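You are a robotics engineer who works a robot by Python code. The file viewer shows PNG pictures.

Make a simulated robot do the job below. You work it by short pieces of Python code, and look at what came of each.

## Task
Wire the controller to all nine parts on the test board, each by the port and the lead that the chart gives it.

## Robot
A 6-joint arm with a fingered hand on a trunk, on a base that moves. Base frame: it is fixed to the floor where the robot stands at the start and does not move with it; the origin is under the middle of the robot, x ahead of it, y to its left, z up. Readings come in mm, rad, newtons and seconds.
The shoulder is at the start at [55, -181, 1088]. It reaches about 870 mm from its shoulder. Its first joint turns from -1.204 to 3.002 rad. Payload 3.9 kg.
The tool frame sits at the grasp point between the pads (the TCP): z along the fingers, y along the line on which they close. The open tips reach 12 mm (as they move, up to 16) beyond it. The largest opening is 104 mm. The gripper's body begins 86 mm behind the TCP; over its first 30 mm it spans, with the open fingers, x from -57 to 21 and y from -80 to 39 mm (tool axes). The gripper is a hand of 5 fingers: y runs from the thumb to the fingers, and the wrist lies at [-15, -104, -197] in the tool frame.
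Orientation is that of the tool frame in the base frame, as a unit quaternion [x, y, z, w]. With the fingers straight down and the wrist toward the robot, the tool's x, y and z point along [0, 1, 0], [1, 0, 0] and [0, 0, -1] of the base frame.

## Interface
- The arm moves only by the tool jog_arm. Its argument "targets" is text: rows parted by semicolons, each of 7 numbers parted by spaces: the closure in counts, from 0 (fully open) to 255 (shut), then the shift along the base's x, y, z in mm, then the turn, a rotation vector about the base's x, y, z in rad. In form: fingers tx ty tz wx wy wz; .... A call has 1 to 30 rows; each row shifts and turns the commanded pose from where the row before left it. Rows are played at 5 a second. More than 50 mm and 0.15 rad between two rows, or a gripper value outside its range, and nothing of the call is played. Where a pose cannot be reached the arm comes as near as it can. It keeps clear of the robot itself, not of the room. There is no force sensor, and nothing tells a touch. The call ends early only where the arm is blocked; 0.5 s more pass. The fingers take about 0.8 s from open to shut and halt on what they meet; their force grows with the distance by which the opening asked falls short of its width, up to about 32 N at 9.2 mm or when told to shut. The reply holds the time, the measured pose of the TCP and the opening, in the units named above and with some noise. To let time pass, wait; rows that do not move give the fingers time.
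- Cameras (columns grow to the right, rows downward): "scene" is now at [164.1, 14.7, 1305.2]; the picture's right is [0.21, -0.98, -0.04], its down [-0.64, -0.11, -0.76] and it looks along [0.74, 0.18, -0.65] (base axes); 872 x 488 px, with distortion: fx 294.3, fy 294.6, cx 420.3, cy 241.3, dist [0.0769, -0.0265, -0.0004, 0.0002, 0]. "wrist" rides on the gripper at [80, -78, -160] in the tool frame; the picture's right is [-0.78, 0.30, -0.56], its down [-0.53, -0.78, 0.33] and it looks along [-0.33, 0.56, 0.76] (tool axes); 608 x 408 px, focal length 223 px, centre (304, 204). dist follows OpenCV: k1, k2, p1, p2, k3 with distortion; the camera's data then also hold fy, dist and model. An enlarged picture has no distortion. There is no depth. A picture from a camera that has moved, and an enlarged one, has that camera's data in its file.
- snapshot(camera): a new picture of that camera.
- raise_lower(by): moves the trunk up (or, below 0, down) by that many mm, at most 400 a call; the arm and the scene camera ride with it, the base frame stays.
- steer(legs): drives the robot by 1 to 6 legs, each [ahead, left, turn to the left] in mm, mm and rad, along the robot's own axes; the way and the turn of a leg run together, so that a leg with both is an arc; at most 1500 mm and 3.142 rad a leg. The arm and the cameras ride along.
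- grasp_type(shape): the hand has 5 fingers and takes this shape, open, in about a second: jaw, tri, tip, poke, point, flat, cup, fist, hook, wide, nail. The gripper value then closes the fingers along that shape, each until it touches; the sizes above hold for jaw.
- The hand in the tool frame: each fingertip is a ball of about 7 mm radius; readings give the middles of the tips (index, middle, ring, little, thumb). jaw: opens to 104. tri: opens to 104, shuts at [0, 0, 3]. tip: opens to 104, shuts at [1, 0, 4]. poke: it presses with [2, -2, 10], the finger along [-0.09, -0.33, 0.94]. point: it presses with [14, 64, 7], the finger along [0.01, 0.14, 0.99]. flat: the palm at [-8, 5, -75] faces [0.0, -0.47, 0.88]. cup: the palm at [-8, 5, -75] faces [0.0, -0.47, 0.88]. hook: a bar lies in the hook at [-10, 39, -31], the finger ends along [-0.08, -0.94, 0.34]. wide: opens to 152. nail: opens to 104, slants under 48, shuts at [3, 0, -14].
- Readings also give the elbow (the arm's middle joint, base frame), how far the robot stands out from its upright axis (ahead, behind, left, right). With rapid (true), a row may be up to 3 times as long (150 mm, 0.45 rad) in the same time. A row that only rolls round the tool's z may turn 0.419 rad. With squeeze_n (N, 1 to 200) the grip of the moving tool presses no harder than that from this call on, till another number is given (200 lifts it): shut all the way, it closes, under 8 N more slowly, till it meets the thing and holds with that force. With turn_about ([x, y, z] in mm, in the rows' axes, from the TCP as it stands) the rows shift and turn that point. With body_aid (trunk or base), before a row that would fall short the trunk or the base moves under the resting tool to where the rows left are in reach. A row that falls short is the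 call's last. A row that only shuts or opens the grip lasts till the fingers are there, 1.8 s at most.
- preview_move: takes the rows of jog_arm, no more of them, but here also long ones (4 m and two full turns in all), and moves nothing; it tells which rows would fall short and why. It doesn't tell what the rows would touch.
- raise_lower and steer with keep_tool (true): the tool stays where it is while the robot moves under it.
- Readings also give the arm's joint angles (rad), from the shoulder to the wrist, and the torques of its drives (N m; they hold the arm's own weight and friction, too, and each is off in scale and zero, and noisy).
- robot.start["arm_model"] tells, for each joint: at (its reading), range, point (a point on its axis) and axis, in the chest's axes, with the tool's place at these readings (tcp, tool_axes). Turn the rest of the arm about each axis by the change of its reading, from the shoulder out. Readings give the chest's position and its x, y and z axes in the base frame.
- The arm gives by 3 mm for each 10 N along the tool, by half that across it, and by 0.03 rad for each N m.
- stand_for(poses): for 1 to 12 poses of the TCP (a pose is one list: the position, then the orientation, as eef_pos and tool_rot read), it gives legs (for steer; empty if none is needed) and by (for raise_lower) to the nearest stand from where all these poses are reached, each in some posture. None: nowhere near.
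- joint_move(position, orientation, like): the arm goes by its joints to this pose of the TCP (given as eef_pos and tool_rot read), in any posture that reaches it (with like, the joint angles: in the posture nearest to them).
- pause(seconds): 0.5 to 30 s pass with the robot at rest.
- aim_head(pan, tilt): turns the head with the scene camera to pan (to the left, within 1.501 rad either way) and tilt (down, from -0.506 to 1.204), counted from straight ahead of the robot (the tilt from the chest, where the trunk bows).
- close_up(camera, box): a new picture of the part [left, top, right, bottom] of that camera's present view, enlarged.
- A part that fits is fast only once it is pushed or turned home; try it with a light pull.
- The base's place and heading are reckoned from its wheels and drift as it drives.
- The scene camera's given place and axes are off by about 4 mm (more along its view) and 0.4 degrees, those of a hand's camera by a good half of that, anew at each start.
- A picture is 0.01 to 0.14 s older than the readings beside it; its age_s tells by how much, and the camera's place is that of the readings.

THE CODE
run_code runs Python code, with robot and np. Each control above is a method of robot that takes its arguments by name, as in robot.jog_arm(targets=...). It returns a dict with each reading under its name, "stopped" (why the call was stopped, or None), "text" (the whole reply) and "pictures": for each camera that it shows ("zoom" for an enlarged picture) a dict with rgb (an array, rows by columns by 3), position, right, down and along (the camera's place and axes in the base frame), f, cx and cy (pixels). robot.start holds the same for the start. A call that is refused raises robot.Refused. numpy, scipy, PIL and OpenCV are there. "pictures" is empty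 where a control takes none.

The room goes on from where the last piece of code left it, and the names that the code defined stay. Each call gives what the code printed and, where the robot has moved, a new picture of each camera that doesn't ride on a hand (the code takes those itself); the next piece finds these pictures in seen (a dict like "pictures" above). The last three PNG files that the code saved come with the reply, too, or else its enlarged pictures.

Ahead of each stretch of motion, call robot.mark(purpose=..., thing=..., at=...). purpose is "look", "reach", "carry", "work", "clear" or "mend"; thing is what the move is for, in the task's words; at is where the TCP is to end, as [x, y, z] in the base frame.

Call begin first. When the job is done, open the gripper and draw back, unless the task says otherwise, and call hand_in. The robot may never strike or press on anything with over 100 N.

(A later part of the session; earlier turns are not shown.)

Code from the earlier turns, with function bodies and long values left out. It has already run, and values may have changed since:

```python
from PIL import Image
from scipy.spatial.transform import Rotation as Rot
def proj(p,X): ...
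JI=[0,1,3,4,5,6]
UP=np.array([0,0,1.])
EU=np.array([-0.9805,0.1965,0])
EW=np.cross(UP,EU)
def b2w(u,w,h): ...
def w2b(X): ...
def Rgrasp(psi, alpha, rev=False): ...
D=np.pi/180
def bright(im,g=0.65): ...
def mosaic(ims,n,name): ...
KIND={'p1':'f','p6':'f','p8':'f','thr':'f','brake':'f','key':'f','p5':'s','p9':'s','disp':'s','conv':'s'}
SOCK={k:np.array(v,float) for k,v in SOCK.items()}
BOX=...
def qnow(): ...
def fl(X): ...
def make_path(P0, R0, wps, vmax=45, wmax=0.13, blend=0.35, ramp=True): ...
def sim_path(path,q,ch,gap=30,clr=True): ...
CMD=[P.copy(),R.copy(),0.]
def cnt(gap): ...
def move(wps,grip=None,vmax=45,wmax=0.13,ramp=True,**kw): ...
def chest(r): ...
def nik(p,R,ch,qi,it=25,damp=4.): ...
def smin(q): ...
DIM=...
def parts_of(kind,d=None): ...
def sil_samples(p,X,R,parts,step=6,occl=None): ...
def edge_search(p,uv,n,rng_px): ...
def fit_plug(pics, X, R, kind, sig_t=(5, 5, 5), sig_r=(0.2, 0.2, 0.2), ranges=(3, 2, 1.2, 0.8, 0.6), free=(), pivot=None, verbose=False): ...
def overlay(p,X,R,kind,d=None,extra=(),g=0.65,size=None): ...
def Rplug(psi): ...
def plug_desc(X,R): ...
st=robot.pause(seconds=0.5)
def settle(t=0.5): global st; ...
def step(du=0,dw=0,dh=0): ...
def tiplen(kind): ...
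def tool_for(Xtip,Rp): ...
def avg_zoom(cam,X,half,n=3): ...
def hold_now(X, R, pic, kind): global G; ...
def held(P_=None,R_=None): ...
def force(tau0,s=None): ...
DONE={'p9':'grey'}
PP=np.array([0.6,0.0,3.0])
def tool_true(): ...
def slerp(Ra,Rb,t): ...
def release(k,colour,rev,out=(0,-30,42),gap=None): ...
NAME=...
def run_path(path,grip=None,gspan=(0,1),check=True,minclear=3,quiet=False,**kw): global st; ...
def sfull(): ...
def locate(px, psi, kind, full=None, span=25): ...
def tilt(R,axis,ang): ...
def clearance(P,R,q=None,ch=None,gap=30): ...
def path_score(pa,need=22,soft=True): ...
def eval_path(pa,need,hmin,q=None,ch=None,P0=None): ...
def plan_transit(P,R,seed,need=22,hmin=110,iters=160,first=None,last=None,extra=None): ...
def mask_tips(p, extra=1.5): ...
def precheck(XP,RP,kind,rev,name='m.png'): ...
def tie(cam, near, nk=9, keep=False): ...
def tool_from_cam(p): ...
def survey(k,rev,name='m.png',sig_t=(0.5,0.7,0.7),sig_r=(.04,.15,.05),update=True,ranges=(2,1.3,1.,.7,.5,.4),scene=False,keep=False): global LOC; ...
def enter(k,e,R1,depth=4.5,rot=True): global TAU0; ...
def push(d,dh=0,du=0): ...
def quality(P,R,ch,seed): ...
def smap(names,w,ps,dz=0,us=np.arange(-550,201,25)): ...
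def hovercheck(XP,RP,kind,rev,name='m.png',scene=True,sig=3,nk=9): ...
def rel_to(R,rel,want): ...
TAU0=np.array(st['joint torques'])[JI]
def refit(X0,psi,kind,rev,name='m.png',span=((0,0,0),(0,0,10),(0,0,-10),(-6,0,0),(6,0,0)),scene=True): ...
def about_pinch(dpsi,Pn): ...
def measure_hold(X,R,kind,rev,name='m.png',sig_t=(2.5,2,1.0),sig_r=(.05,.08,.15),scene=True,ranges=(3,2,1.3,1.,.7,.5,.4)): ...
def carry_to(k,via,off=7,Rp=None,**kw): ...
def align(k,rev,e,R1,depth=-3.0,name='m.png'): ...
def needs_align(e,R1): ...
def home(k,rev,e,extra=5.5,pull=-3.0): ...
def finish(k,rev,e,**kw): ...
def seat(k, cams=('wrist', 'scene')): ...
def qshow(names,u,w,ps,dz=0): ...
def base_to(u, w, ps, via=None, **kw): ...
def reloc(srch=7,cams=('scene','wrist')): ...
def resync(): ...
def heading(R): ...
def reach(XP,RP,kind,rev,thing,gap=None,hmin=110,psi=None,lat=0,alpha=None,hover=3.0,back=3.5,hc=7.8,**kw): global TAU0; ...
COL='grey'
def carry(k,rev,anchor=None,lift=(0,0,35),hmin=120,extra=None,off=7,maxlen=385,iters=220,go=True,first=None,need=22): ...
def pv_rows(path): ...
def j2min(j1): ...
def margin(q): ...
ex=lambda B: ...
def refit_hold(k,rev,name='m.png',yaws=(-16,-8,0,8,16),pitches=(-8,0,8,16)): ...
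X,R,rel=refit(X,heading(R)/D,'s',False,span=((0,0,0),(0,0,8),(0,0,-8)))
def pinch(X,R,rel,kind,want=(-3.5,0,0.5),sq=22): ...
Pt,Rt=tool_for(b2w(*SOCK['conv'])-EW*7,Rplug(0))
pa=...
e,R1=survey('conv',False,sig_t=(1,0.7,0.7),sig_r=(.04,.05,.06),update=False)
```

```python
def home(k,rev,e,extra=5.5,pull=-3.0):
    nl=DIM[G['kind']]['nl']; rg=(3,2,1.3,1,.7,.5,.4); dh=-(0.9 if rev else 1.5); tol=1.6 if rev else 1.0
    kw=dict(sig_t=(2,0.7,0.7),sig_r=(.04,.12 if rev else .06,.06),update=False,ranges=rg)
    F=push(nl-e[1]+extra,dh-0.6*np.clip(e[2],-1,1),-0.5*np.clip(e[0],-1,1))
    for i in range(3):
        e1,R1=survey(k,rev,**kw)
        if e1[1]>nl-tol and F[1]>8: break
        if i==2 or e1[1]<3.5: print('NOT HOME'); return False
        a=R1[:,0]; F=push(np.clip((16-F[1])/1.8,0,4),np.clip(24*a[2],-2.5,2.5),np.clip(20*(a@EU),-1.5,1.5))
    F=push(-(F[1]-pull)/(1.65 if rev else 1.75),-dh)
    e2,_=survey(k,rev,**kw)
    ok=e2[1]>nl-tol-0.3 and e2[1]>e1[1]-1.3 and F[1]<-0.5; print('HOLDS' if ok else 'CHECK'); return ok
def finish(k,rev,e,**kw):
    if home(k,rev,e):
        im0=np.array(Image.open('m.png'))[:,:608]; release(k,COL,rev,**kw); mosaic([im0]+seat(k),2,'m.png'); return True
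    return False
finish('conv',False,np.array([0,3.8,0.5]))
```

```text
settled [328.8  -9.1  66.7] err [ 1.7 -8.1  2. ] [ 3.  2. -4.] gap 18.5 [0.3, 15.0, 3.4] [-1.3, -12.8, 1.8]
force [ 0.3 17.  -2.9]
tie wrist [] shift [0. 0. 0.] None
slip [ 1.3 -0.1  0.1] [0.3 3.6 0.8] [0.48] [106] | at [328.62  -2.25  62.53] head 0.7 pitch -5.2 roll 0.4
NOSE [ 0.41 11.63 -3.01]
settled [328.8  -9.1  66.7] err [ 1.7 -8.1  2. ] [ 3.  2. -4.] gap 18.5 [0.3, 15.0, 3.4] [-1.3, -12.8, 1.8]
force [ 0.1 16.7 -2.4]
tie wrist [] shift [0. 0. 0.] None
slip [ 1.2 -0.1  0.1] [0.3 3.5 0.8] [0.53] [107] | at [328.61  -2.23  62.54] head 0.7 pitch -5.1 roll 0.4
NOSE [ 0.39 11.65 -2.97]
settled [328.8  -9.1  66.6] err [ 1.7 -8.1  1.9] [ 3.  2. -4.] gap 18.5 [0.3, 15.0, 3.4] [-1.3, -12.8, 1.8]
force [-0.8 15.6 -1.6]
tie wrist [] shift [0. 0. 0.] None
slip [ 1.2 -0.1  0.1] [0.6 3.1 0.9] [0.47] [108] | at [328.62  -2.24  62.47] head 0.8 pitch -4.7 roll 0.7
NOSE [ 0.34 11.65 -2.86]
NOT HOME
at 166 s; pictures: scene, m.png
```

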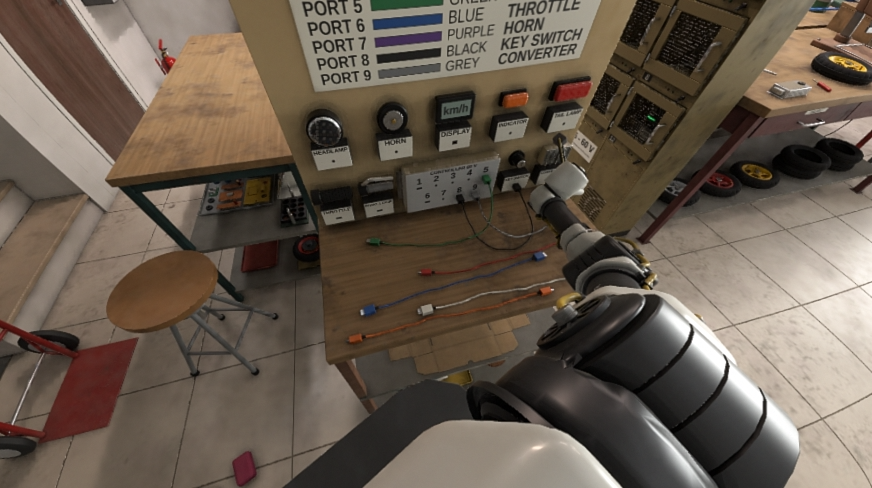

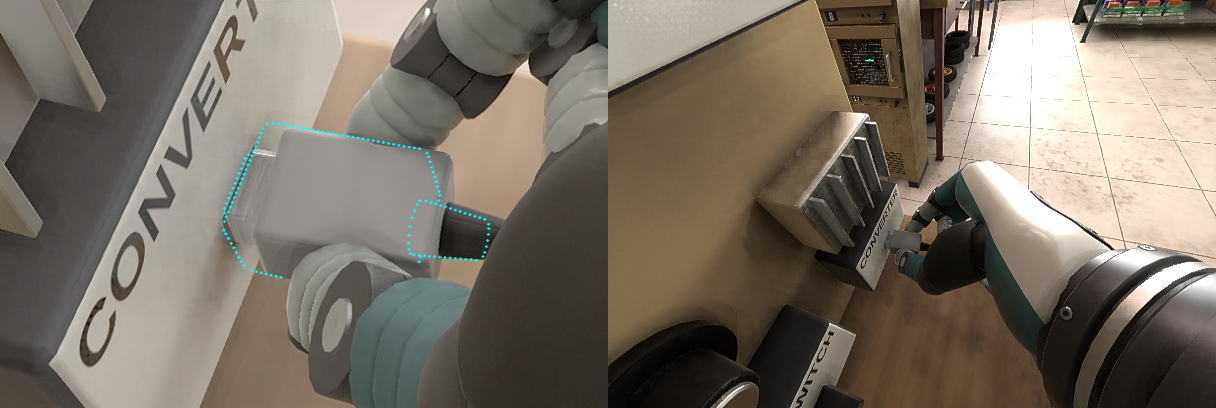

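```python
def push(d,dh=0,du=0):
    n=max(2,int(np.ceil(abs(d)/2.6))); run_path([(step(du*(i+1)/n,d*(i+1)/n,dh*(i+1)/n),CMD[1]) for i in range(n)],check=False,quiet=True); settle(); F=force(TAU0); print('force',F); return F
def survey_in(k,rev,name='m.png',slips=(0,-2,-4)):
    # nose inside the socket: several starts, the hidden part of the nose left out
    kind=G['kind']; c=b2w(*SOCK[k]); tw=tie('wrist',c,10); X,R=held()
    F=tw(mask_tips(avg_zoom('wrist',X+(0 if rev else 4)*R[:,0],28,2))); P_,R_=tool_from_cam(F); X,R=held(P_,R_); best=None; old=dict(DIM[kind])
    for s_ in slips:
        X0=X+R[:,0]*s_; gap=SOCK[k][1]-w2b(X0)[1]-old['L']/2
        DIM[kind].update(nl=float(np.clip(gap-1,0.02,old['nl'])),cl=0.01,ch=0.0)
        try:
            X1,R1,inf=fit_plug([F],X0,R,kind,sig_t=(1.5,1,0.8),sig_r=(.04,.1 if rev else .06,.08),ranges=(2,1.3,1,.7,.5,.4))
            if best is None or inf['inl'][0]>best[0]: best=(inf['inl'][0],X1,R1,overlay(F,X1,R1,kind,g=0.6),inf)
        finally: DIM[kind]=dict(old)
    s,X1,R1,im,inf=best; e=w2b(X1+R1[:,0]*tiplen(kind))-SOCK[k]
    print('fit',s,'slip',(R.T@(X1-X)).round(1),plug_desc(X1,R1),'NOSE',e.round(2),'of',old['nl'])
    if name: mosaic([im,bright(F['rgb'],0.6)],2,name)
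    return e,R1
e,R1=survey_in('conv',False)
```

```text
tie wrist [] shift [0. 0. 0.] None
fit 0.58 slip [-2.2 -0.4 -0.2] at [328.94  -5.7   62.28] head 5.1 pitch 1.9 roll -0.1 NOSE [-1.28  8.17 -0.03] of 12.9
at 166 s; pictures: m.png
```

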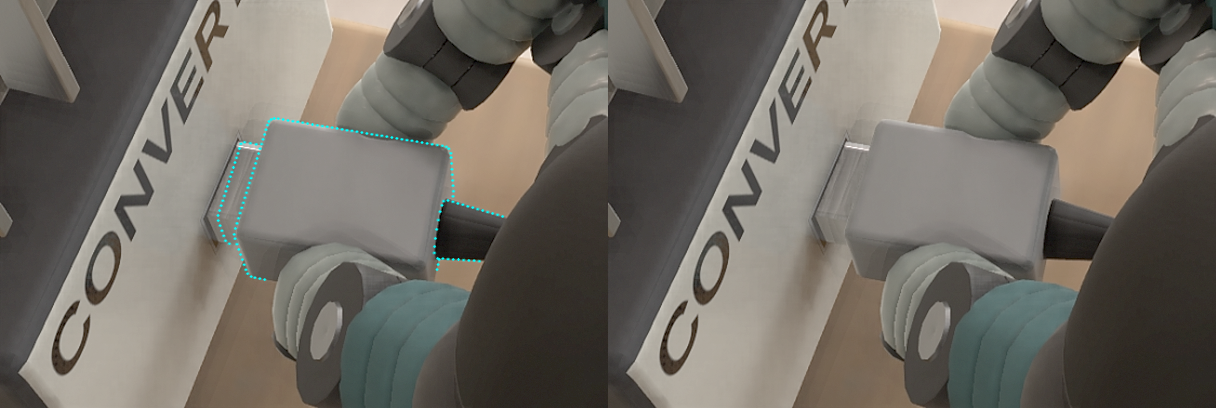

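```python
F=push(0.5,0.4,-2.4)
e,R1=survey_in('conv',False)
```

```text
settled [328.8  -7.2  66.9] err [ 4.  -6.6  1.8] [ 4.  4. -8.] gap 18.2 [0.3, 15.0, 3.4] [-2.6, -12.1, 0.6]
force [-4.  14.8 -2. ]
tie wrist [] shift [0. 0. 0.] None
fit 0.49 slip [-0.5 -0.6  0.1] at [328.44  -0.65  63.58] head -0.1 pitch -2.6 roll -0.0 NOSE [ 0.57 13.31 -0.77] of 12.9
at 167 s; pictures: scene, m.png
```

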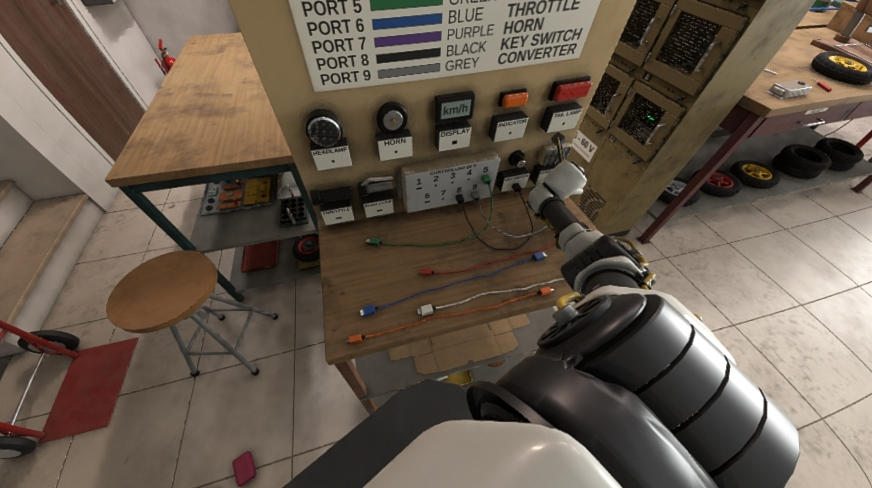

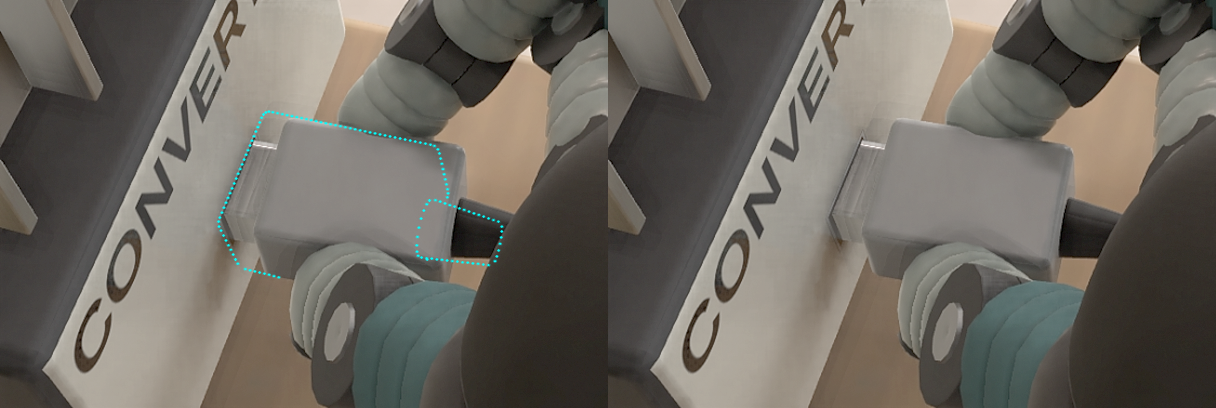

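```python
X,R=held(); pv=X
Rd=Rot.from_rotvec(-UP*5*D).as_matrix(); Pn=step(2.0,-7.5,1.0); P_,R_=tool_true()
Pn=Pn+(Rd-np.eye(3))@(P_-(P_+R_@PP))
run_path([(CMD[0]*0.5+Pn*0.5,slerp(CMD[1],Rd@CMD[1],0.3)),(Pn,slerp(CMD[1],Rd@CMD[1],0.7)),(Pn,Rd@CMD[1])],check=False,quiet=True,squeeze_n=30); settle(); print(force(TAU0))
def survey_in(k,rev,name='m.png',gaps=None,update=False):
    # nose inside the socket: try body gaps on the socket's axis; the boot and rear edges decide
    kind=G['kind']; c=b2w(*SOCK[k]); tw=tie('wrist',c,10); X,R=held()
    F=tw(mask_tips(avg_zoom('wrist',X+(0 if rev else 4)*R[:,0],28,2))); P_,R_=tool_from_cam(F); X,R=held(P_,R_); best=None; old=dict(DIM[kind])
    g0=SOCK[k][1]-w2b(X)[1]-old['L']/2; tried=[]
    for gap in (gaps or [g0-1,g0+1.5,g0+4,g0+6.5]):
        if gap<-1.5: continue
        X0=X-EW*(gap-g0)
        DIM[kind].update(nl=float(np.clip(gap-1,0.02,old['nl'])),cl=0.01,ch=0.0)
        try:
            X1,R1,inf=fit_plug([F],X0,R,kind,sig_t=(1.5,1,0.8),sig_r=(.04,.1 if rev else .06,.08),ranges=(2,1.3,1,.7,.5,.4))
            S,_=sil_samples(F,X1,R1,parts_of(kind)[:1]+[parts_of(kind)[1]*0+X1*0]+parts_of(kind)[2:],step=5,occl=F['occl']) if False else (None,None)
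            sc=edge_score(F,X1,R1,kind); tried.append((round(float(SOCK[k][1]-w2b(X1)[1]-old['L']/2),1),round(sc,2)))
            if best is None or sc>best[0]: best=(sc,X1,R1,overlay(F,X1,R1,kind,g=0.6),inf)
        finally: DIM[kind]=dict(old)
    s,X1,R1,im,inf=best; e=w2b(X1+R1[:,0]*tiplen(kind))-SOCK[k]
    print('tried',tried,'slip',(R.T@(X1-X)).round(1),plug_desc(X1,R1),'NOSE',e.round(2),'of',old['nl'])
    if update: hold_now(X1,R1,F,kind)
    if name: mosaic([im,bright(F['rgb'],0.6)],2,name)
    return e,R1
def edge_score(p,X,R,kind):
    pp=parts_of(kind); sc=p['f']/((X-p['position'])@p['along']); S,_=sil_samples(p,X,R,pp,step=4,occl=p.get('occl')); S=S[S[:,0]!=1]
    uv=np.array([proj(p,X+R@(pp[int(k)][int(a)]*(1-t)+pp[int(k)][int(b)]*t)) for k,a,b,t,_,_ in S]); s_,g=edge_search(p,uv,S[:,4:6],3)
    return float((np.clip(g/25,0,1)*(abs(s_)<0.3*sc)).mean())
e,R1=survey_in('conv',False,update=True)
```

```text
settled [325.9  -8.8  67. ] err [-0.6 -0.8  0.9] [1. 5. 3.] gap 17.0 [1.1, 15.3, 3.6] [-1.8, -12.0, 1.2]
[-3.7  0.5  2.1]
tie wrist [] shift [0. 0. 0.] None
tried [(0.8, 0.39), (1.2, 0.37), (4.0, 0.59), (6.5, 0.32)] slip [-2.6 -1.  -0.2] at [327.26  -5.08  65.57] head 0.6 pitch -0.1 roll -0.4 NOSE [-0.91  8.9   2.35] of 12.9
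at 169 s; pictures: scene, m.png
```

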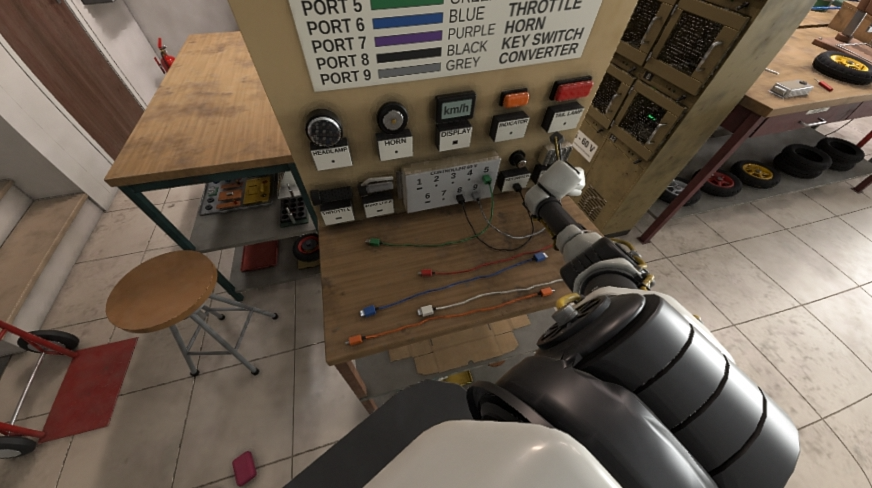

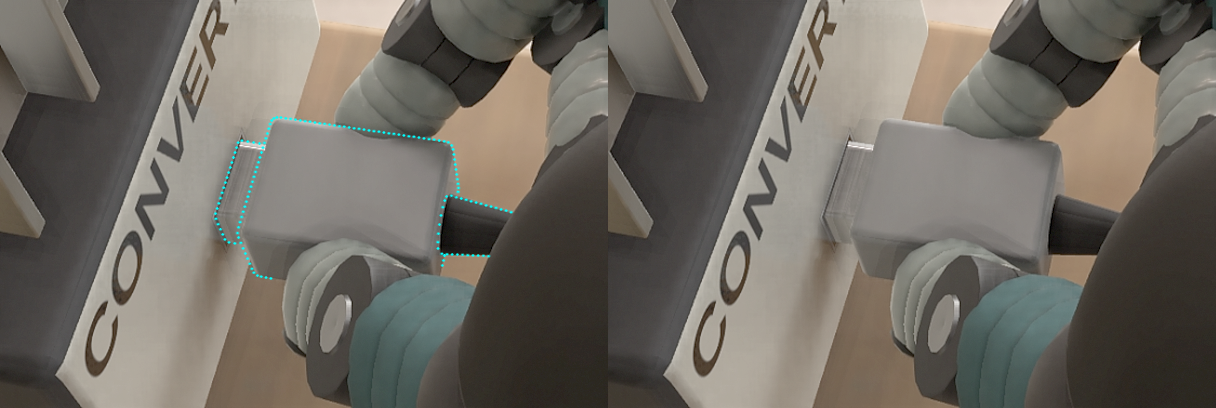

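```python
F=push(11,-1.6,0.3)
e,R1=survey_in('conv',False)
```

```text
settled [329.3  -5.7  66.4] err [ 2.5 -8.6  1.9] [ 7.  2. -4.] gap 17.0 [0.3, 14.5, 3.1] [-3.4, -11.1, 0.7]
force [-0.2 13.5 -1.2]
tie wrist [] shift [0. 0. 0.] None
tried [(0.1, 0.39), (0.5, 0.39), (3.1, 0.57), (5.5, 0.29)] slip [-2.5  0.  -0.2] at [329.42  -4.2   63.13] head 4.6 pitch 1.8 roll -0.6 NOSE [-0.58  9.69  0.78] of 12.9
at 171 s; pictures: scene, m.png
```

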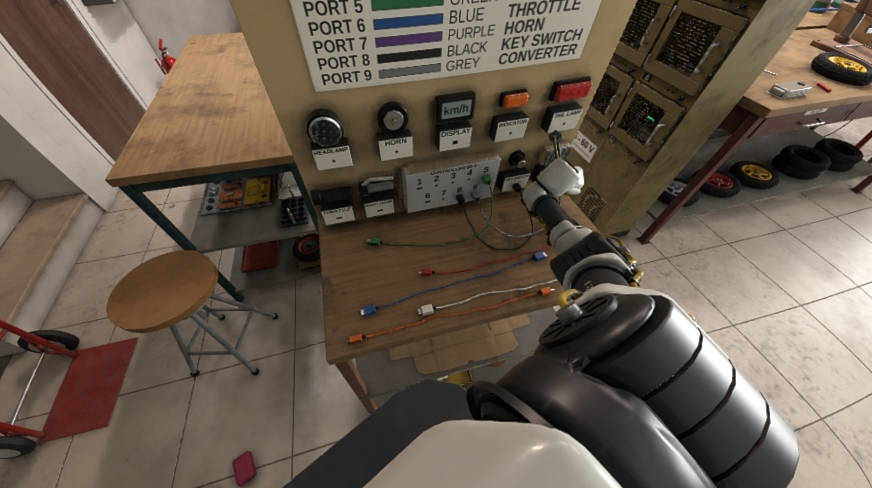

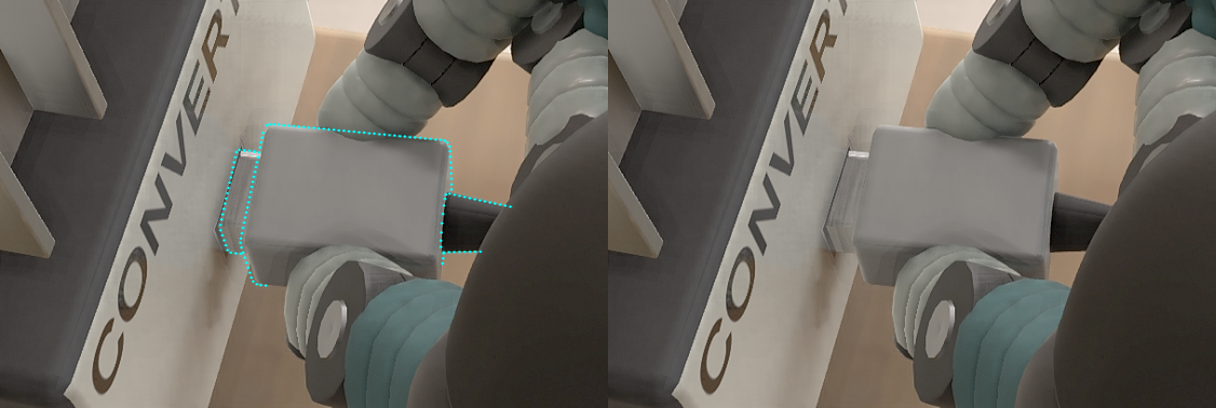

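```python
F=push(5,-0.5,-2.0)
e,R1=survey_in('conv',False)
```

```text
settled [327.6  -1.2  67.7] err [ 2.7 -9.2  3.7] [ 9.  2. -4.] gap 17.1 [0.3, 14.5, 3.1] [-6.5, -10.9, -0.6]
force [-4.9 15.  -1. ]
tie wrist [] shift [0. 0. 0.] None
tried [(0.1, 0.33), (3.0, 0.49)] slip [-6.9 -0.2 -0.3] at [329.04  -4.05  65.12] head 3.4 pitch -0.6 roll -0.9 NOSE [-0.39  9.89  1.65] of 12.9
at 172 s; pictures: scene, m.png
```

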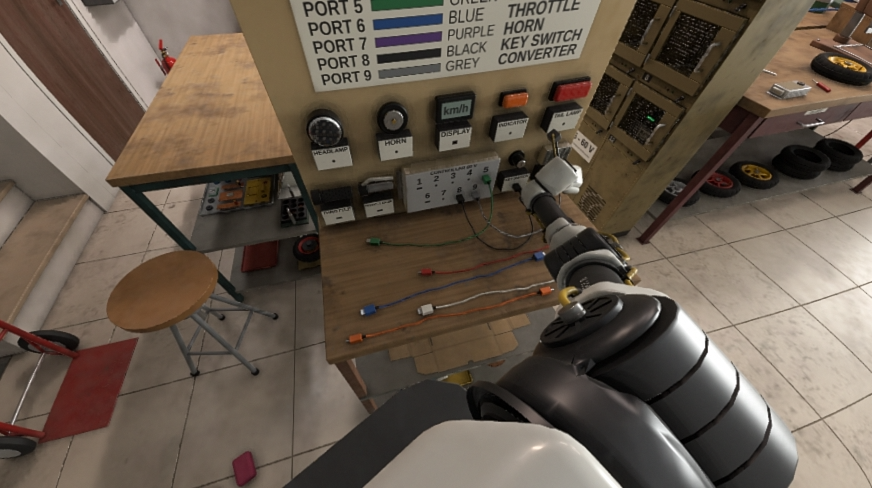

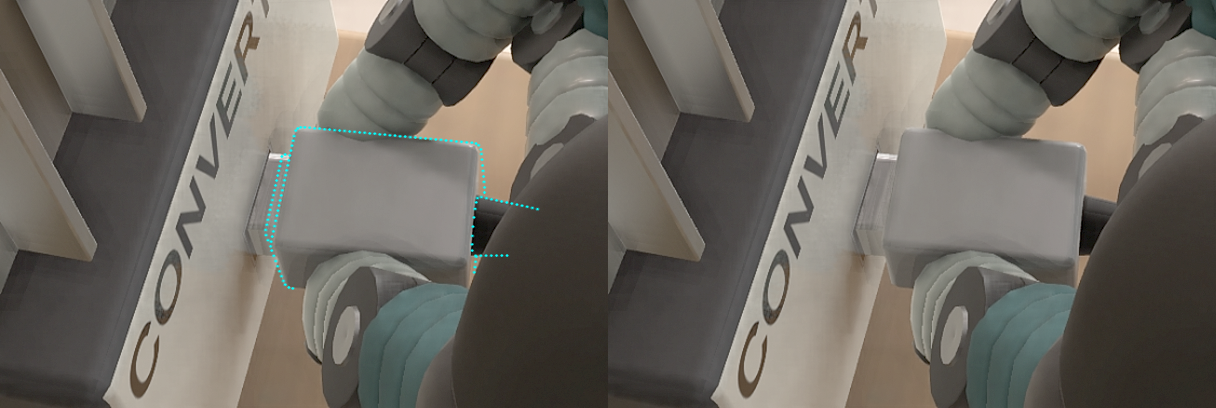

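```python
Xs=b2w(*SOCK['conv'])-EW*(13+4.3)
for al in (60,68,75):
    Rn=Rgrasp(0,al*D); Pn=Xs-EW*5-Rn@PP
    for d in (0,15):
        q,er=nik(Pn+EW*d,Rn,chest(st),qnow(),80); print(al,d,q.round(2),round(er,1),round(margin(q),2),round(smin(q)),clearance(Pn+EW*min(d,4),Rn,q,chest(st),19)[:4])
```

```text
60 0 [ 0.08  0.86  0.67 -0.65 -0.34  3.06] 0.0 -0.06 23 [(15.684693033006717, 'ttip', 'lowR'), (15.684693033006738, 'itip', 'lowR'), (34.747165308773816, 'ttip', 'lowR2'), (34.74716530877382, 'itip', 'lowR2')]
60 15 [ 0.21  0.84  0.53 -0.77 -0.27  3.1 ] 0.0 -0.09 16 [(11.684693033006699, 'ttip', 'lowR'), (11.684693033006724, 'itip', 'lowR'), (33.11668315120323, 'ttip', 'lowR2'), (33.11668315120325, 'itip', 'lowR2')]
68 0 [ 0.1   0.89  0.51 -1.37 -0.27  3.87] 0.0 -0.87 15 [(15.609456989056277, 'ttip', 'lowR'), (15.60945698905629, 'itip', 'lowR'), (28.29211246329553, 'lit', 'table'), (34.746390545795464, 'ttip', 'lowR2')]
68 15 [ 0.24  0.89  0.37 -1.69 -0.22  4.1 ] 0.0 -1.09 12 [(11.60945698905627, 'ttip', 'lowR'), (11.60945698905628, 'itip', 'lowR'), (28.29211246329553, 'lit', 'table'), (33.123378069270665, 'ttip', 'lowR2')]
75 0 [ 0.17  0.89  0.38 -1.88 -0.33  4.41] 0.1 -1.41 17 [(15.53998446006824, 'itip', 'lowR'), (15.539984460068247, 'ttip', 'lowR'), (21.35378085037926, 'lit', 'table'), (26.25705291169684, 'mcp4', 'table')]
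75 15 [ 0.35  0.89  0.2  -2.24 -0.32  4.65] 0.0 -1.64 11 [(11.539984460068236, 'ttip', 'lowR'), (11.539984460068247, 'itip', 'lowR'), (21.35378085037926, 'lit', 'table'), (26.25705291169684, 'mcp4', 'table')]
at 172 s; pictures: none, as the robot has not moved
```

```python
Rn=Rgrasp(-3*D,49*D); Pn=Xs-EW*21.5-Rn@np.array([1.0,0,3.5])-UP*0.7
q,er=nik(Pn+EW*18,Rn,chest(st),qnow(),80); print(q.round(2),er,margin(q),smin(q))
robot.mark(purpose='mend',thing='grey plug in the converter',at=fl(Pn+EW*6))
gc=cnt(18.7); Pu=step(1.5,-9,2)
run_path([(CMD[0]*0.5+Pu*0.5,CMD[1]),(Pu,CMD[1]),(Pu,CMD[1]),(Pu,CMD[1])],grip=[255,gc+12,gc-8,cnt(27)],check=False,quiet=True)
move([(Pn,Rn)],vmax=10,wmax=0.07); settle()
def plug_in_socket(k,gaps=(0,2,4,6),name='m.png',rev=False):
    kind=KIND[k]; c=b2w(*SOCK[k]); tw=tie('wrist',c,10); F=tw(mask_tips(avg_zoom('wrist',c-EW*22,30,2))); old=dict(DIM[kind]); best=None
    for gap in gaps:
        DIM[kind].update(nl=max(gap-1,0.02),cl=0.01,ch=0.0)
        try:
            X1,R1,inf=fit_plug([F],c-EW*(13+gap),Rplug(0),kind,sig_t=(1.5,1,0.8),sig_r=(.04,.06,.06),ranges=(2,1.3,1,.7,.5,.4)); sc=edge_score(F,X1,R1,kind)
            if best is None or sc>best[0]: best=(sc,X1,R1)
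        finally: DIM[kind]=dict(old)
    sc,X1,R1=best; P_,R_=tool_from_cam(F); tips=[(P_+R_@np.array(t),7) for t in (st['fingertips'][0],st['fingertips'][4])]; rel=R1.T@(P_+R_@PP-X1)
    print(k,'gap',round(float(SOCK[k][1]-w2b(X1)[1]-13),1),round(sc,2),plug_desc(X1,R1),'tips',[(R1.T@(t[0]-X1)).round(1) for t in tips],'pinch',rel.round(1))
    if name: mosaic([overlay(F,X1,R1,kind,None,tips,g=0.6),bright(F['rgb'],0.6)],2,name)
    return X1,R1,rel
X,R,rel=plug_in_socket('conv')
```

```text
[ 0.15  0.86  0.79 -0.16 -0.59  2.45] 0.00826552862161039 0.5477331284413673 54.814883764820415
sim True 5 margin 0.43 dq 0.12 smin 54 clear 6 ('ttip', 'lowR') q [-0.03  0.92  0.97 -0.12 -0.66  2.57]
t 175.3 q [-0.04  0.93  0.97 -0.12 -0.65  2.58]
settled [327.9 -31.1  64.9] err [ 0.2 -0.9  0.9] [-2. -2.  5.] gap 27.4 [-0.4, 20.3, 4.4] [0.5, -21.2, 2.2]
tie wrist [] shift [0. 0. 0.] None
conv gap 3.9 0.79 at [329.31  -4.95  63.36] head 4.2 pitch 2.0 roll -0.0 tips [array([-25.6, -15.7,  -1.1]), array([-21.5,  25.6,   1.1])] pinch [-23.4   4.5   0.6]
at 176 s; pictures: scene, m.png
```

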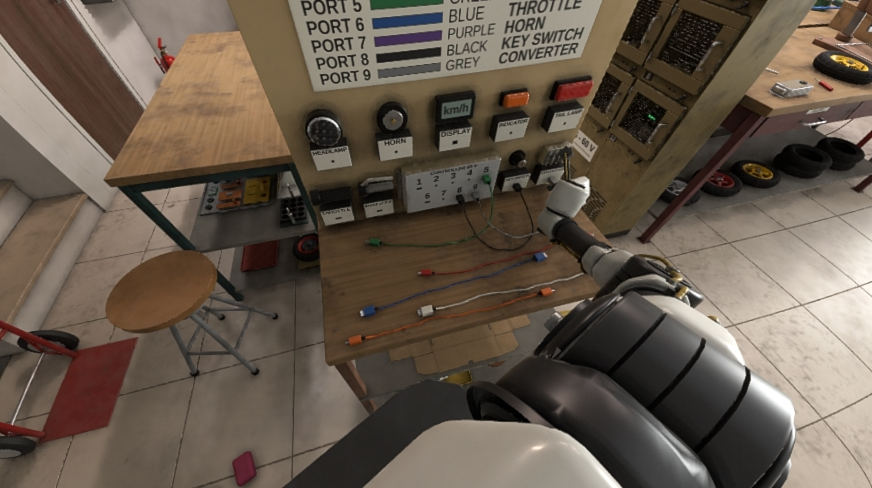

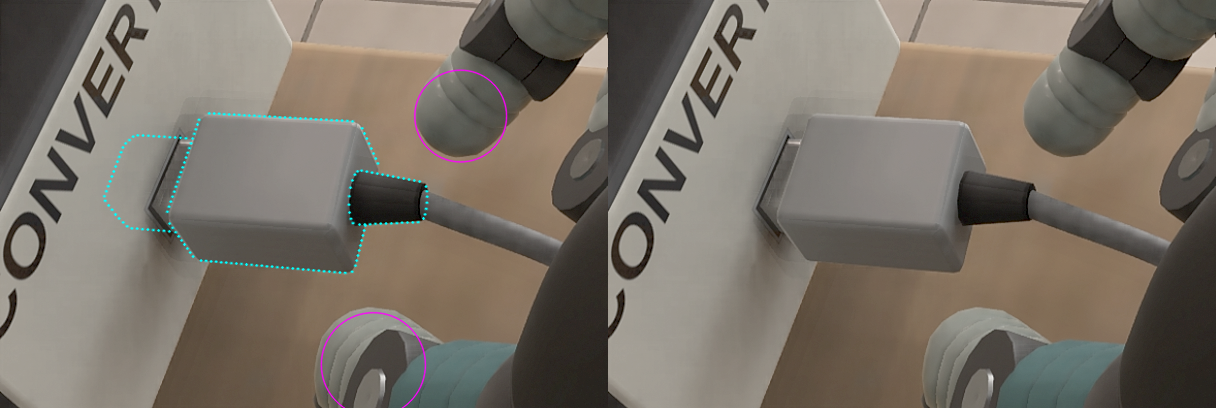

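```python
robot.mark(purpose='work',thing='grey plug into the converter',at=fl(step(2,7,0)))
Pn=step(2.2,2.2,0)
run_path([(Pn,CMD[1])]*5,grip=[cnt(22),cnt(15),cnt(10),cnt(6),255],check=False,quiet=True,squeeze_n=10); settle()
TAU0=np.array(st['joint torques'])[JI]
X,R,rel=plug_in_socket('conv',name='h.png')
F=push(15,-1.3,-1.0)
X,R,rel=plug_in_socket('conv')
```

```text
settled [328.3 -29.2  64.5] err [-1.7 -1.2  0.5] [-2. -2.  5.] gap 4.5 [0.8, 7.2, 4.6] [-0.1, -8.2, 2.4]
tie wrist [] shift [0. 0. 0.] None
conv gap 3.9 0.68 at [327.41  -4.94  63.  ] head 1.1 pitch 0.2 roll -0.8 tips [array([-20.2,  -8. ,  -1.4]), array([-21.4,   7.5,  -0.3])] pinch [-21.   -0.7  -0.3]
settled [332.  -22.6  64.7] err [ 3.  -9.6  2. ] [  5.   4. -10.] gap 4.6 [0.8, 7.2, 4.6] [-3.2, -8.2, 2.1]
force [ 2.7 24.4 -5.2]
tie wrist [] shift [0. 0. 0.] None
conv gap 2.6 0.66 at [328.14  -3.66  63.13] head 3.2 pitch 1.4 roll -2.1 tips [array([-15.3,  -9. ,  -2.2]), array([-18. ,   6.9,  -2.9])] pinch [-15.7  -1.7  -1. ]
at 181 s; pictures: scene, h.png, m.png
```

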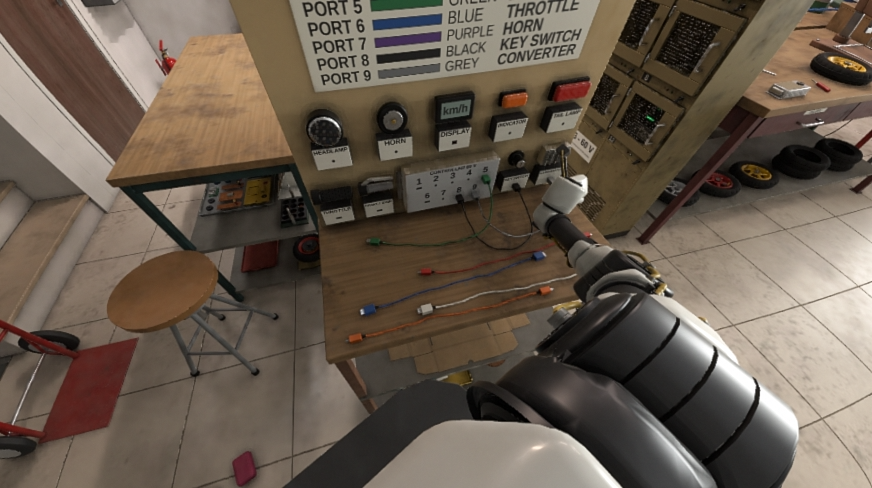

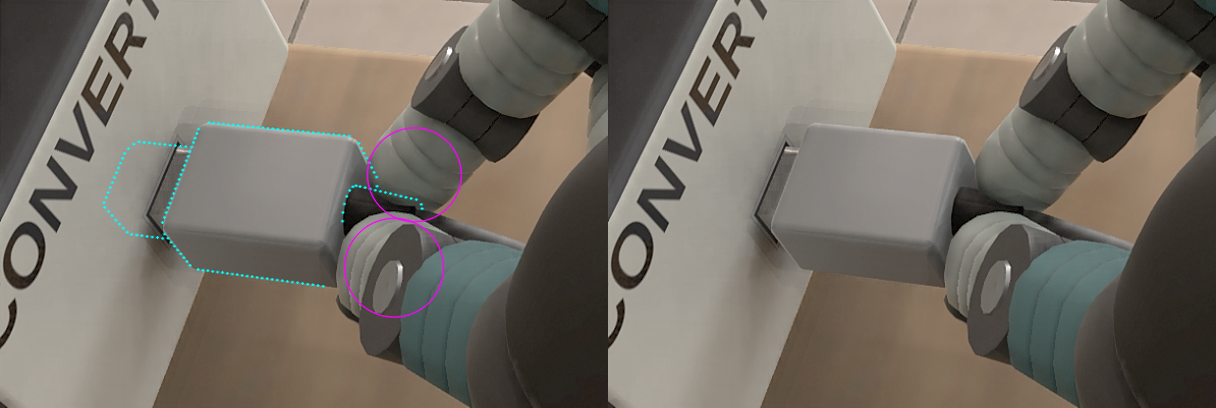

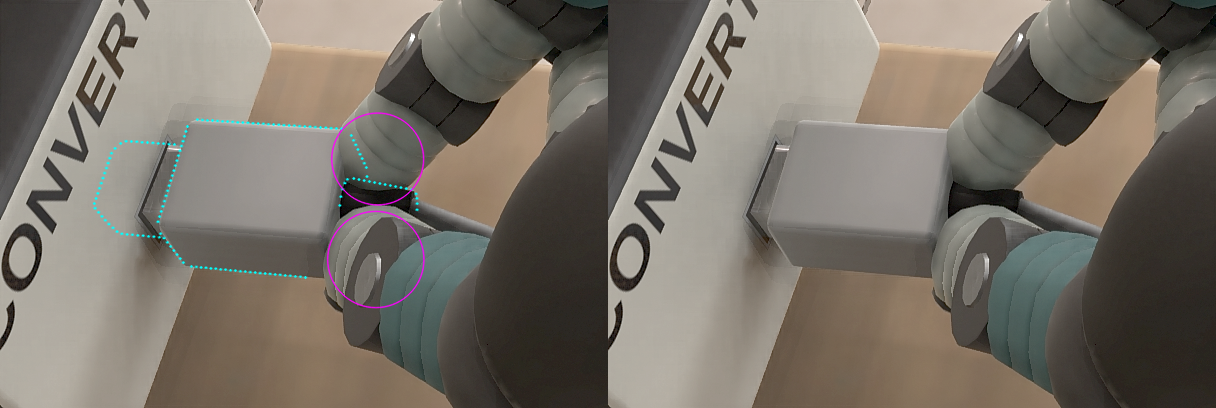

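```python
run_path([(step(-1.2,-1.5,0.4),CMD[1]),(step(-2.6,-3,0.8),CMD[1]),(step(-4,-3,1.2),CMD[1])],check=False,quiet=True); settle(); print(force(TAU0))
X,R,rel=plug_in_socket('conv')
```

```text
settled [329.1 -23.7  65. ] err [ 4.2 -7.7  1.1] [  0.   2. -12.] gap 4.5 [1.5, 9.2, 3.9] [-3.1, -6.7, 2.3]
[-4.2 14.2 -2. ]
tie wrist [] shift [0. 0. 0.] None
conv gap 2.5 0.64 at [327.73  -3.55  63.09] head 2.4 pitch 1.0 roll -1.1 tips [array([-16. ,  -9.4,  -0.1]), array([-18.6,   6.9,  -2.1])] pinch [-16.3  -0.1   0. ]
at 183 s; pictures: scene, m.png
```

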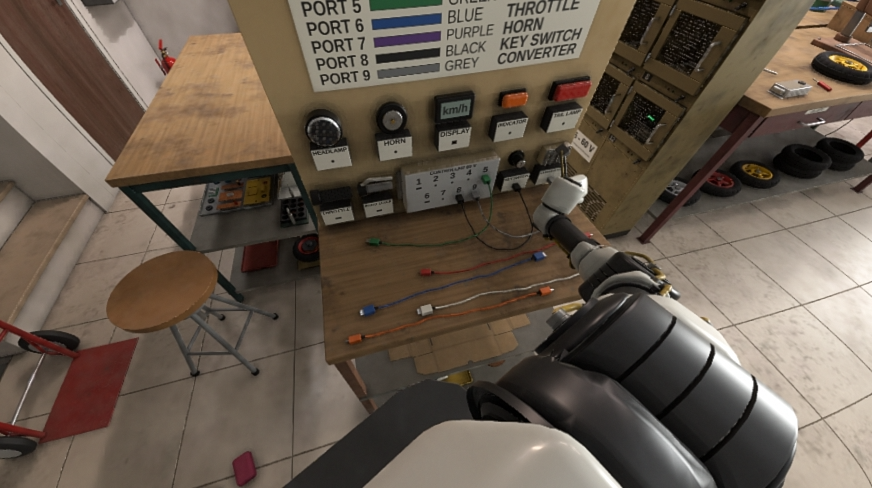

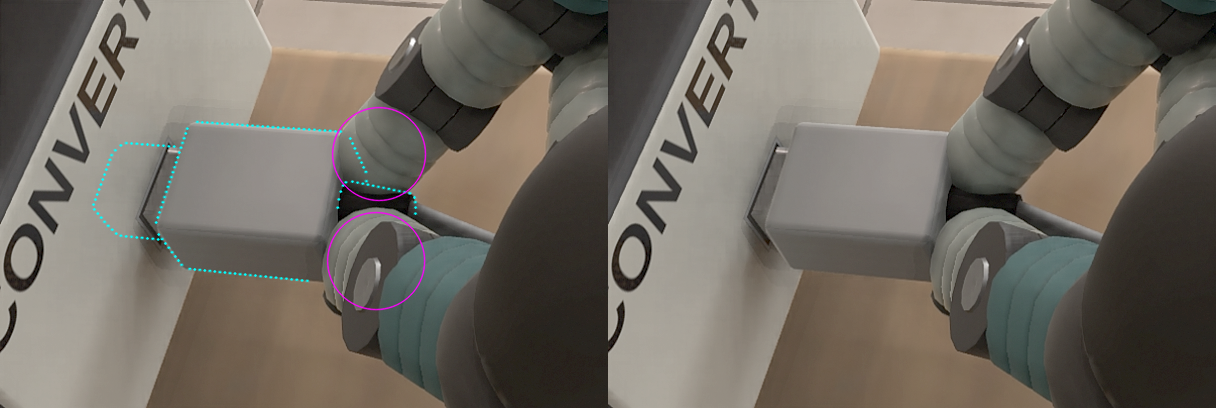

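```python
run_path([(step(-1.5,0.3,0),CMD[1]),(step(-3,1,0),CMD[1]),(step(-4,2.2,0),CMD[1]),(step(-4.5,3.2,0),CMD[1])],check=False,quiet=True); settle(); print(force(TAU0))
X,R,rel=plug_in_socket('conv')
```

```text
settled [326.2 -21.6  65.2] err [ 5.8 -8.8  1.3] [  5.   4. -15.] gap 4.3 [1.5, 9.2, 3.9] [-2.9, -6.8, 1.5]
[-5.5 15.3 -1.1]
tie wrist [] shift [0. 0. 0.] None
conv gap 0.3 0.63 at [326.73  -1.41  63.15] head -0.7 pitch 2.0 roll 0.7 tips [array([-16.4,  -8.4,   1.2]), array([-20.3,   7.8,  -0.6])] pinch [-17.2   0.9   1.1]
at 184 s; pictures: scene, m.png
```

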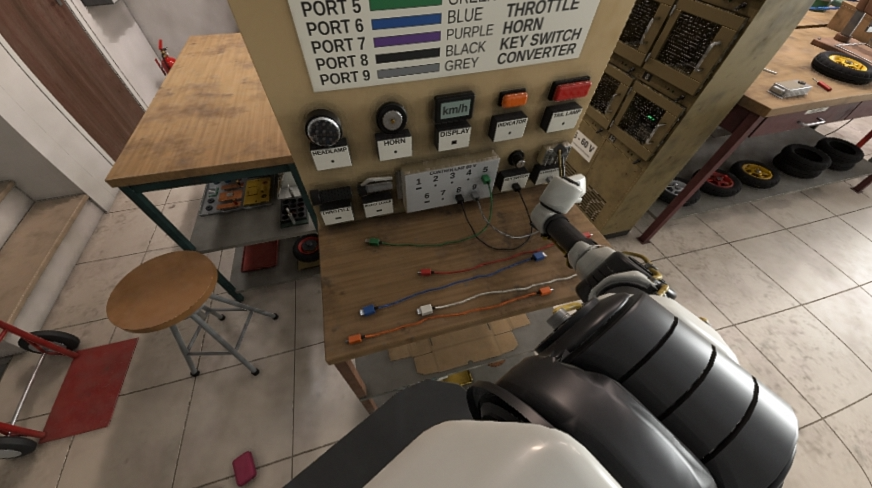

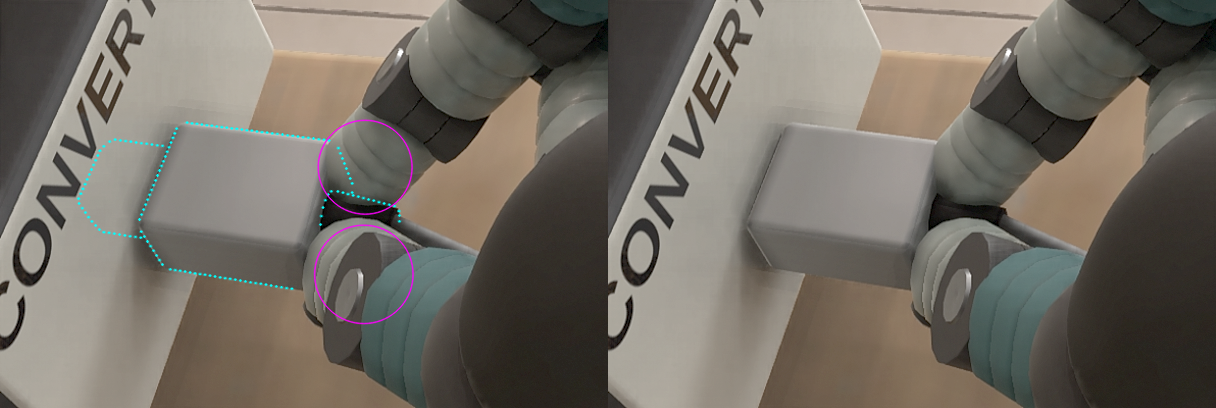

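```python
F=push(1.5,0,0.5)
X,R,rel=plug_in_socket('conv',name=None)
F=push(-16,1.2,5.5)
X,R,rel=plug_in_socket('conv',name='h.png')
robot.mark(purpose='clear',thing='grey plug in the converter',at=fl(step(0,-22,45)))
path=[(CMD[0],CMD[1])]*2+make_path(CMD[0],CMD[1],[(step(0,-22,45),CMD[1])],vmax=25)
run_path(path,grip=[cnt(12),cnt(22)]+[cnt(30)]*(len(path)-2),check=False,quiet=True,squeeze_n=28); settle()
DONE['conv']='grey'; c=SOCK['conv']; BOX['pl_conv']=((c[0]-9,c[0]+9),(c[1]-37,c[1]),(c[2]-7,c[2]+7))
mosaic(seat('conv'),2,'m.png')
```

```text
settled [326.3 -21.3  65.4] err [  5.3 -10.1   1.5] [  4.   6. -15.] gap 4.3 [1.5, 9.2, 3.9] [-3.4, -7.4, 2.0]
force [-4.4 18.7 -1.9]
tie wrist [] shift [0. 0. 0.] None
conv gap -0.6 0.6 at [326.95  -0.49  63.44] head -0.5 pitch 1.9 roll 0.8 tips [array([-16.4,  -8.2,   1.5]), array([-20.2,   8.6,  -1.1])] pinch [-17.2   1.    1.3]
settled [326.8 -25.   67.1] err [0.4 2.3 2. ] [-6.  1.  1.] gap 3.7 [1.2, 8.3, 3.7] [0.1, -8.3, 1.7]
force [-0.6 -5.5 -0.1]
tie wrist [] shift [0. 0. 0.] None
conv gap -0.7 0.56 at [327.2   -0.38  63.2 ] head -2.0 pitch 0.9 roll 0.3 tips [array([-20.6,  -7.8,   1.9]), array([-22.6,   8.8,   2.4])] pinch [-21.4   0.5   1.9]
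settled [325.9 -50.8 111.5] err [-0.6 -1.5  1.4] [-4.  0.  1.] gap 29.4 [-0.1, 21.5, 4.6] [-0.3, -22.7, 3.0]
tie wrist ['tail'] shift [ 1.4 -0.8 -0.4] 0.03
tie scene ['horn', 'p1', 'p6', 'p2', 'p7', 'p3', 'disp', 'p4', 'ind', 'tail'] shift [0.2 0.4 0.1] 0.13
SEAT conv gap -0.66 at [327.07  -0.43  63.12] head -0.2 pitch 3.2 roll 0.6 [0.74, 0.66] [92, 71]
at 190 s; pictures: scene, h.png, m.png
```

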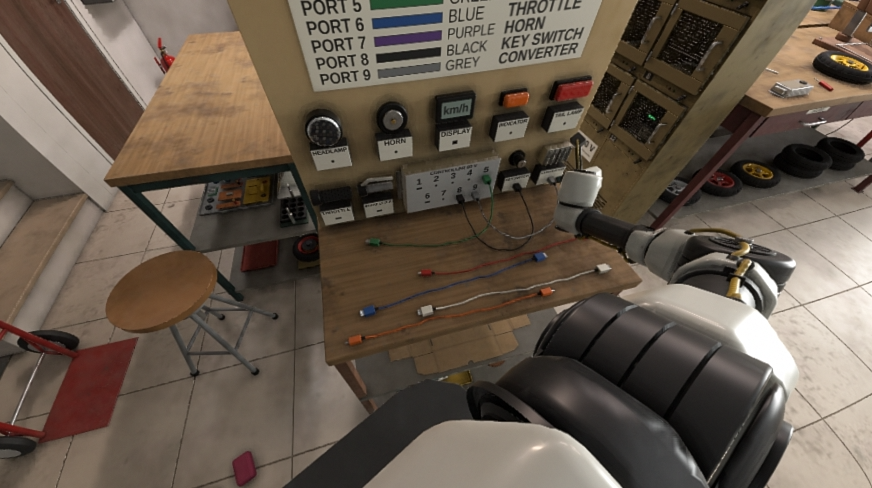

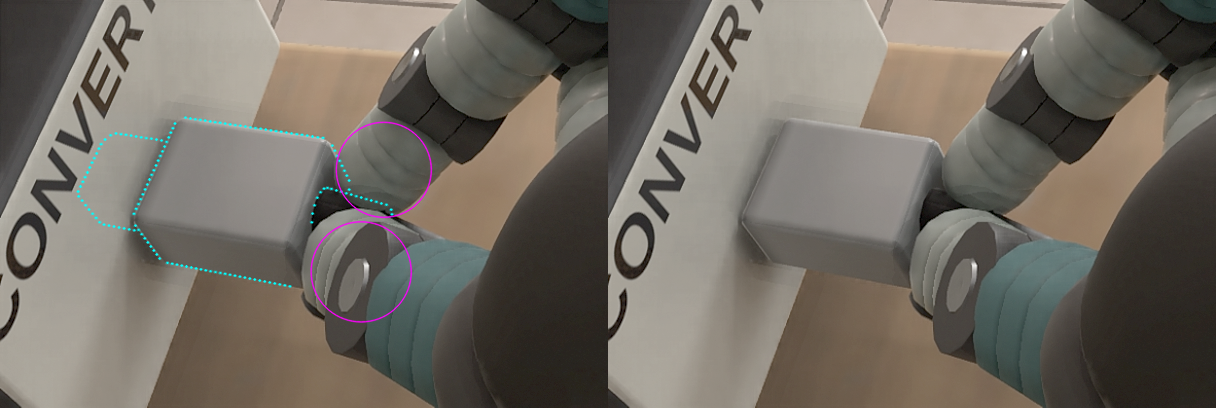

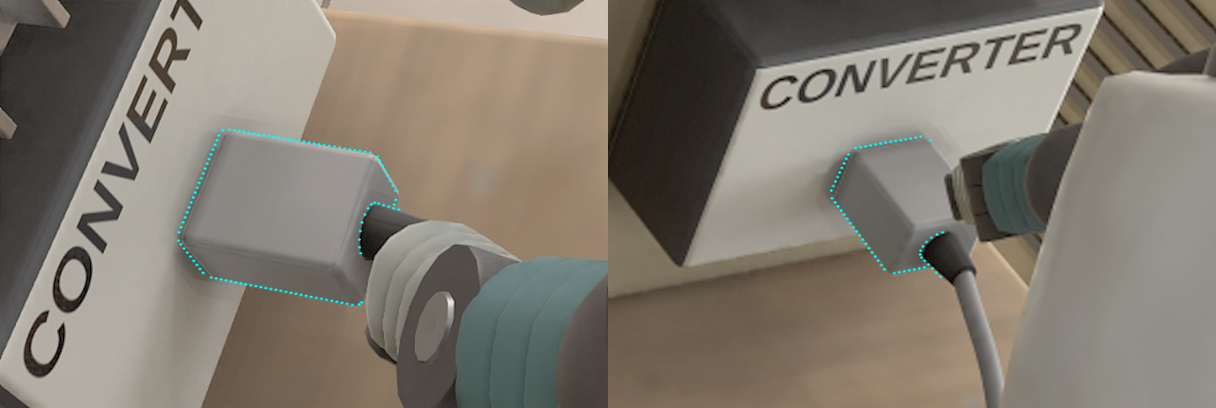

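```python
print(qnow(),smin(qnow()),st['chest position'],st['trunk travel left (down, up)'],st['elbow'])
full=sfull()
XG,RG,im=locate((373,242),70,'s',full)
XB,RB,im2=locate((539,257),-86,'f',full)
mosaic([im,im2],2,'m.png')
```

```text
[-0.377  1.168  1.246  0.038 -0.768  2.82 ] 41.92392584153242 [1235.2, 803.2, 1337.4] [-441.0, 16.0] [771.9, 684.7, 1207.1]
located at [-243.82  -55.76    8.1 ] head 68.1 pitch 0.0 roll 0.0 0.82
located at [ 181.79 -223.22    8.1 ] head -85.4 pitch -0.0 roll -0.0 0.79
at 190 s; pictures: m.png
```

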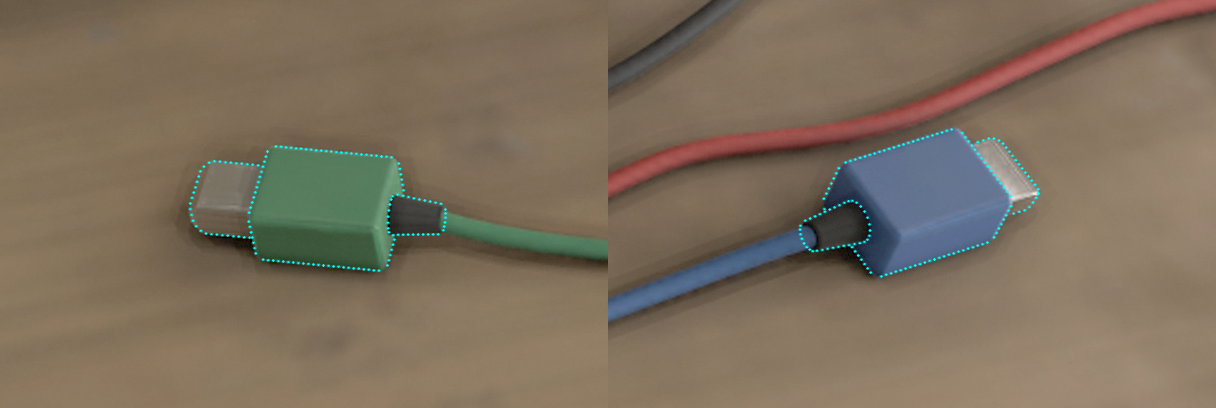

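```python
def release(k,colour,rev,out=(0,-30,42),gap=None):
    kind=KIND[k]; g=cnt(gap or DIM[kind]['W']+12); gc=cnt(DIM[kind]['W'])
    path=[(step(0,1.5,0),CMD[1])]*3
    for o in (out,(out[0]-10,-20,40),(out[0]-20,-12,38)):
        tail=make_path(step(0,1.5,0),CMD[1],[(step(*o),CMD[1])],vmax=25); s=sim_path(tail,qnow(),chest(st),clr=False)
        if s['ok'] and s['Q'][:,1].max()<max(1.12,qnow()[1]+0.08) and s['margin']>0.05: break
    robot.mark(purpose='clear',thing='%s plug in %s'%(colour,NAME[k]),at=fl(tail[-1][0])); path+=tail
    run_path(path,grip=[gc+14,gc-10,g]+[g]*(len(path)-3),check=False,quiet=True); settle()
    DONE[k]=colour; c=SOCK[k]; BOX['pl_'+k]=((c[0]-9,c[0]+9),(c[1]-37,c[1]),(c[2]-7,c[2]+7))
COL='green'
X,R,rel=reach(XG,RG,'s',False,'free plug of the green lead',hmin=165,hover=2.0,iters=300)
```

```text
transit rows 19 penalty 0.0 [ 169.4  -31.6  212.7    0.1  -51.6 -157.8  174.6    0.4]
sim True 21 margin 0.18 dq 0.24 smin 38 clear 5 ('ring', 'table') q [ 0.12  0.13  1.6   0.06 -0.81  1.04]
t 195.3 q [ 0.12  0.14  1.6   0.07 -0.8   1.04]
settled [-237.5  -58.3   15.9] err [ 0.9 -0.4  2.8] [-6. -6.  2.] gap 33.2 [0.1, 23.4, 3.3] [-0.2, -25.0, 3.0]
tie wrist ['thr', 'brake', 'p1', 'p6', 'p7'] shift [ 0.2 -0.2  0.7] 0.09
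tie scene ['thr', 'head', 'brake', 'horn', 'p1', 'p6', 'p2', 'p7', 'p3', 'disp', 'p4', 'ind'] shift [0.1 0.5 0.2] 0.19
at [-243.65  -55.12    8.09] head 68.0 pitch -0.0 roll 0.0 [0.83, 0.96] tips [[-3.7, -23.1, 2.6], [-4.2, 25.3, 2.6]] pinch [-3.5  0.3  3.1] true-cmd [0.1 0.4 0. ]
at 196 s; pictures: scene, m.png
```

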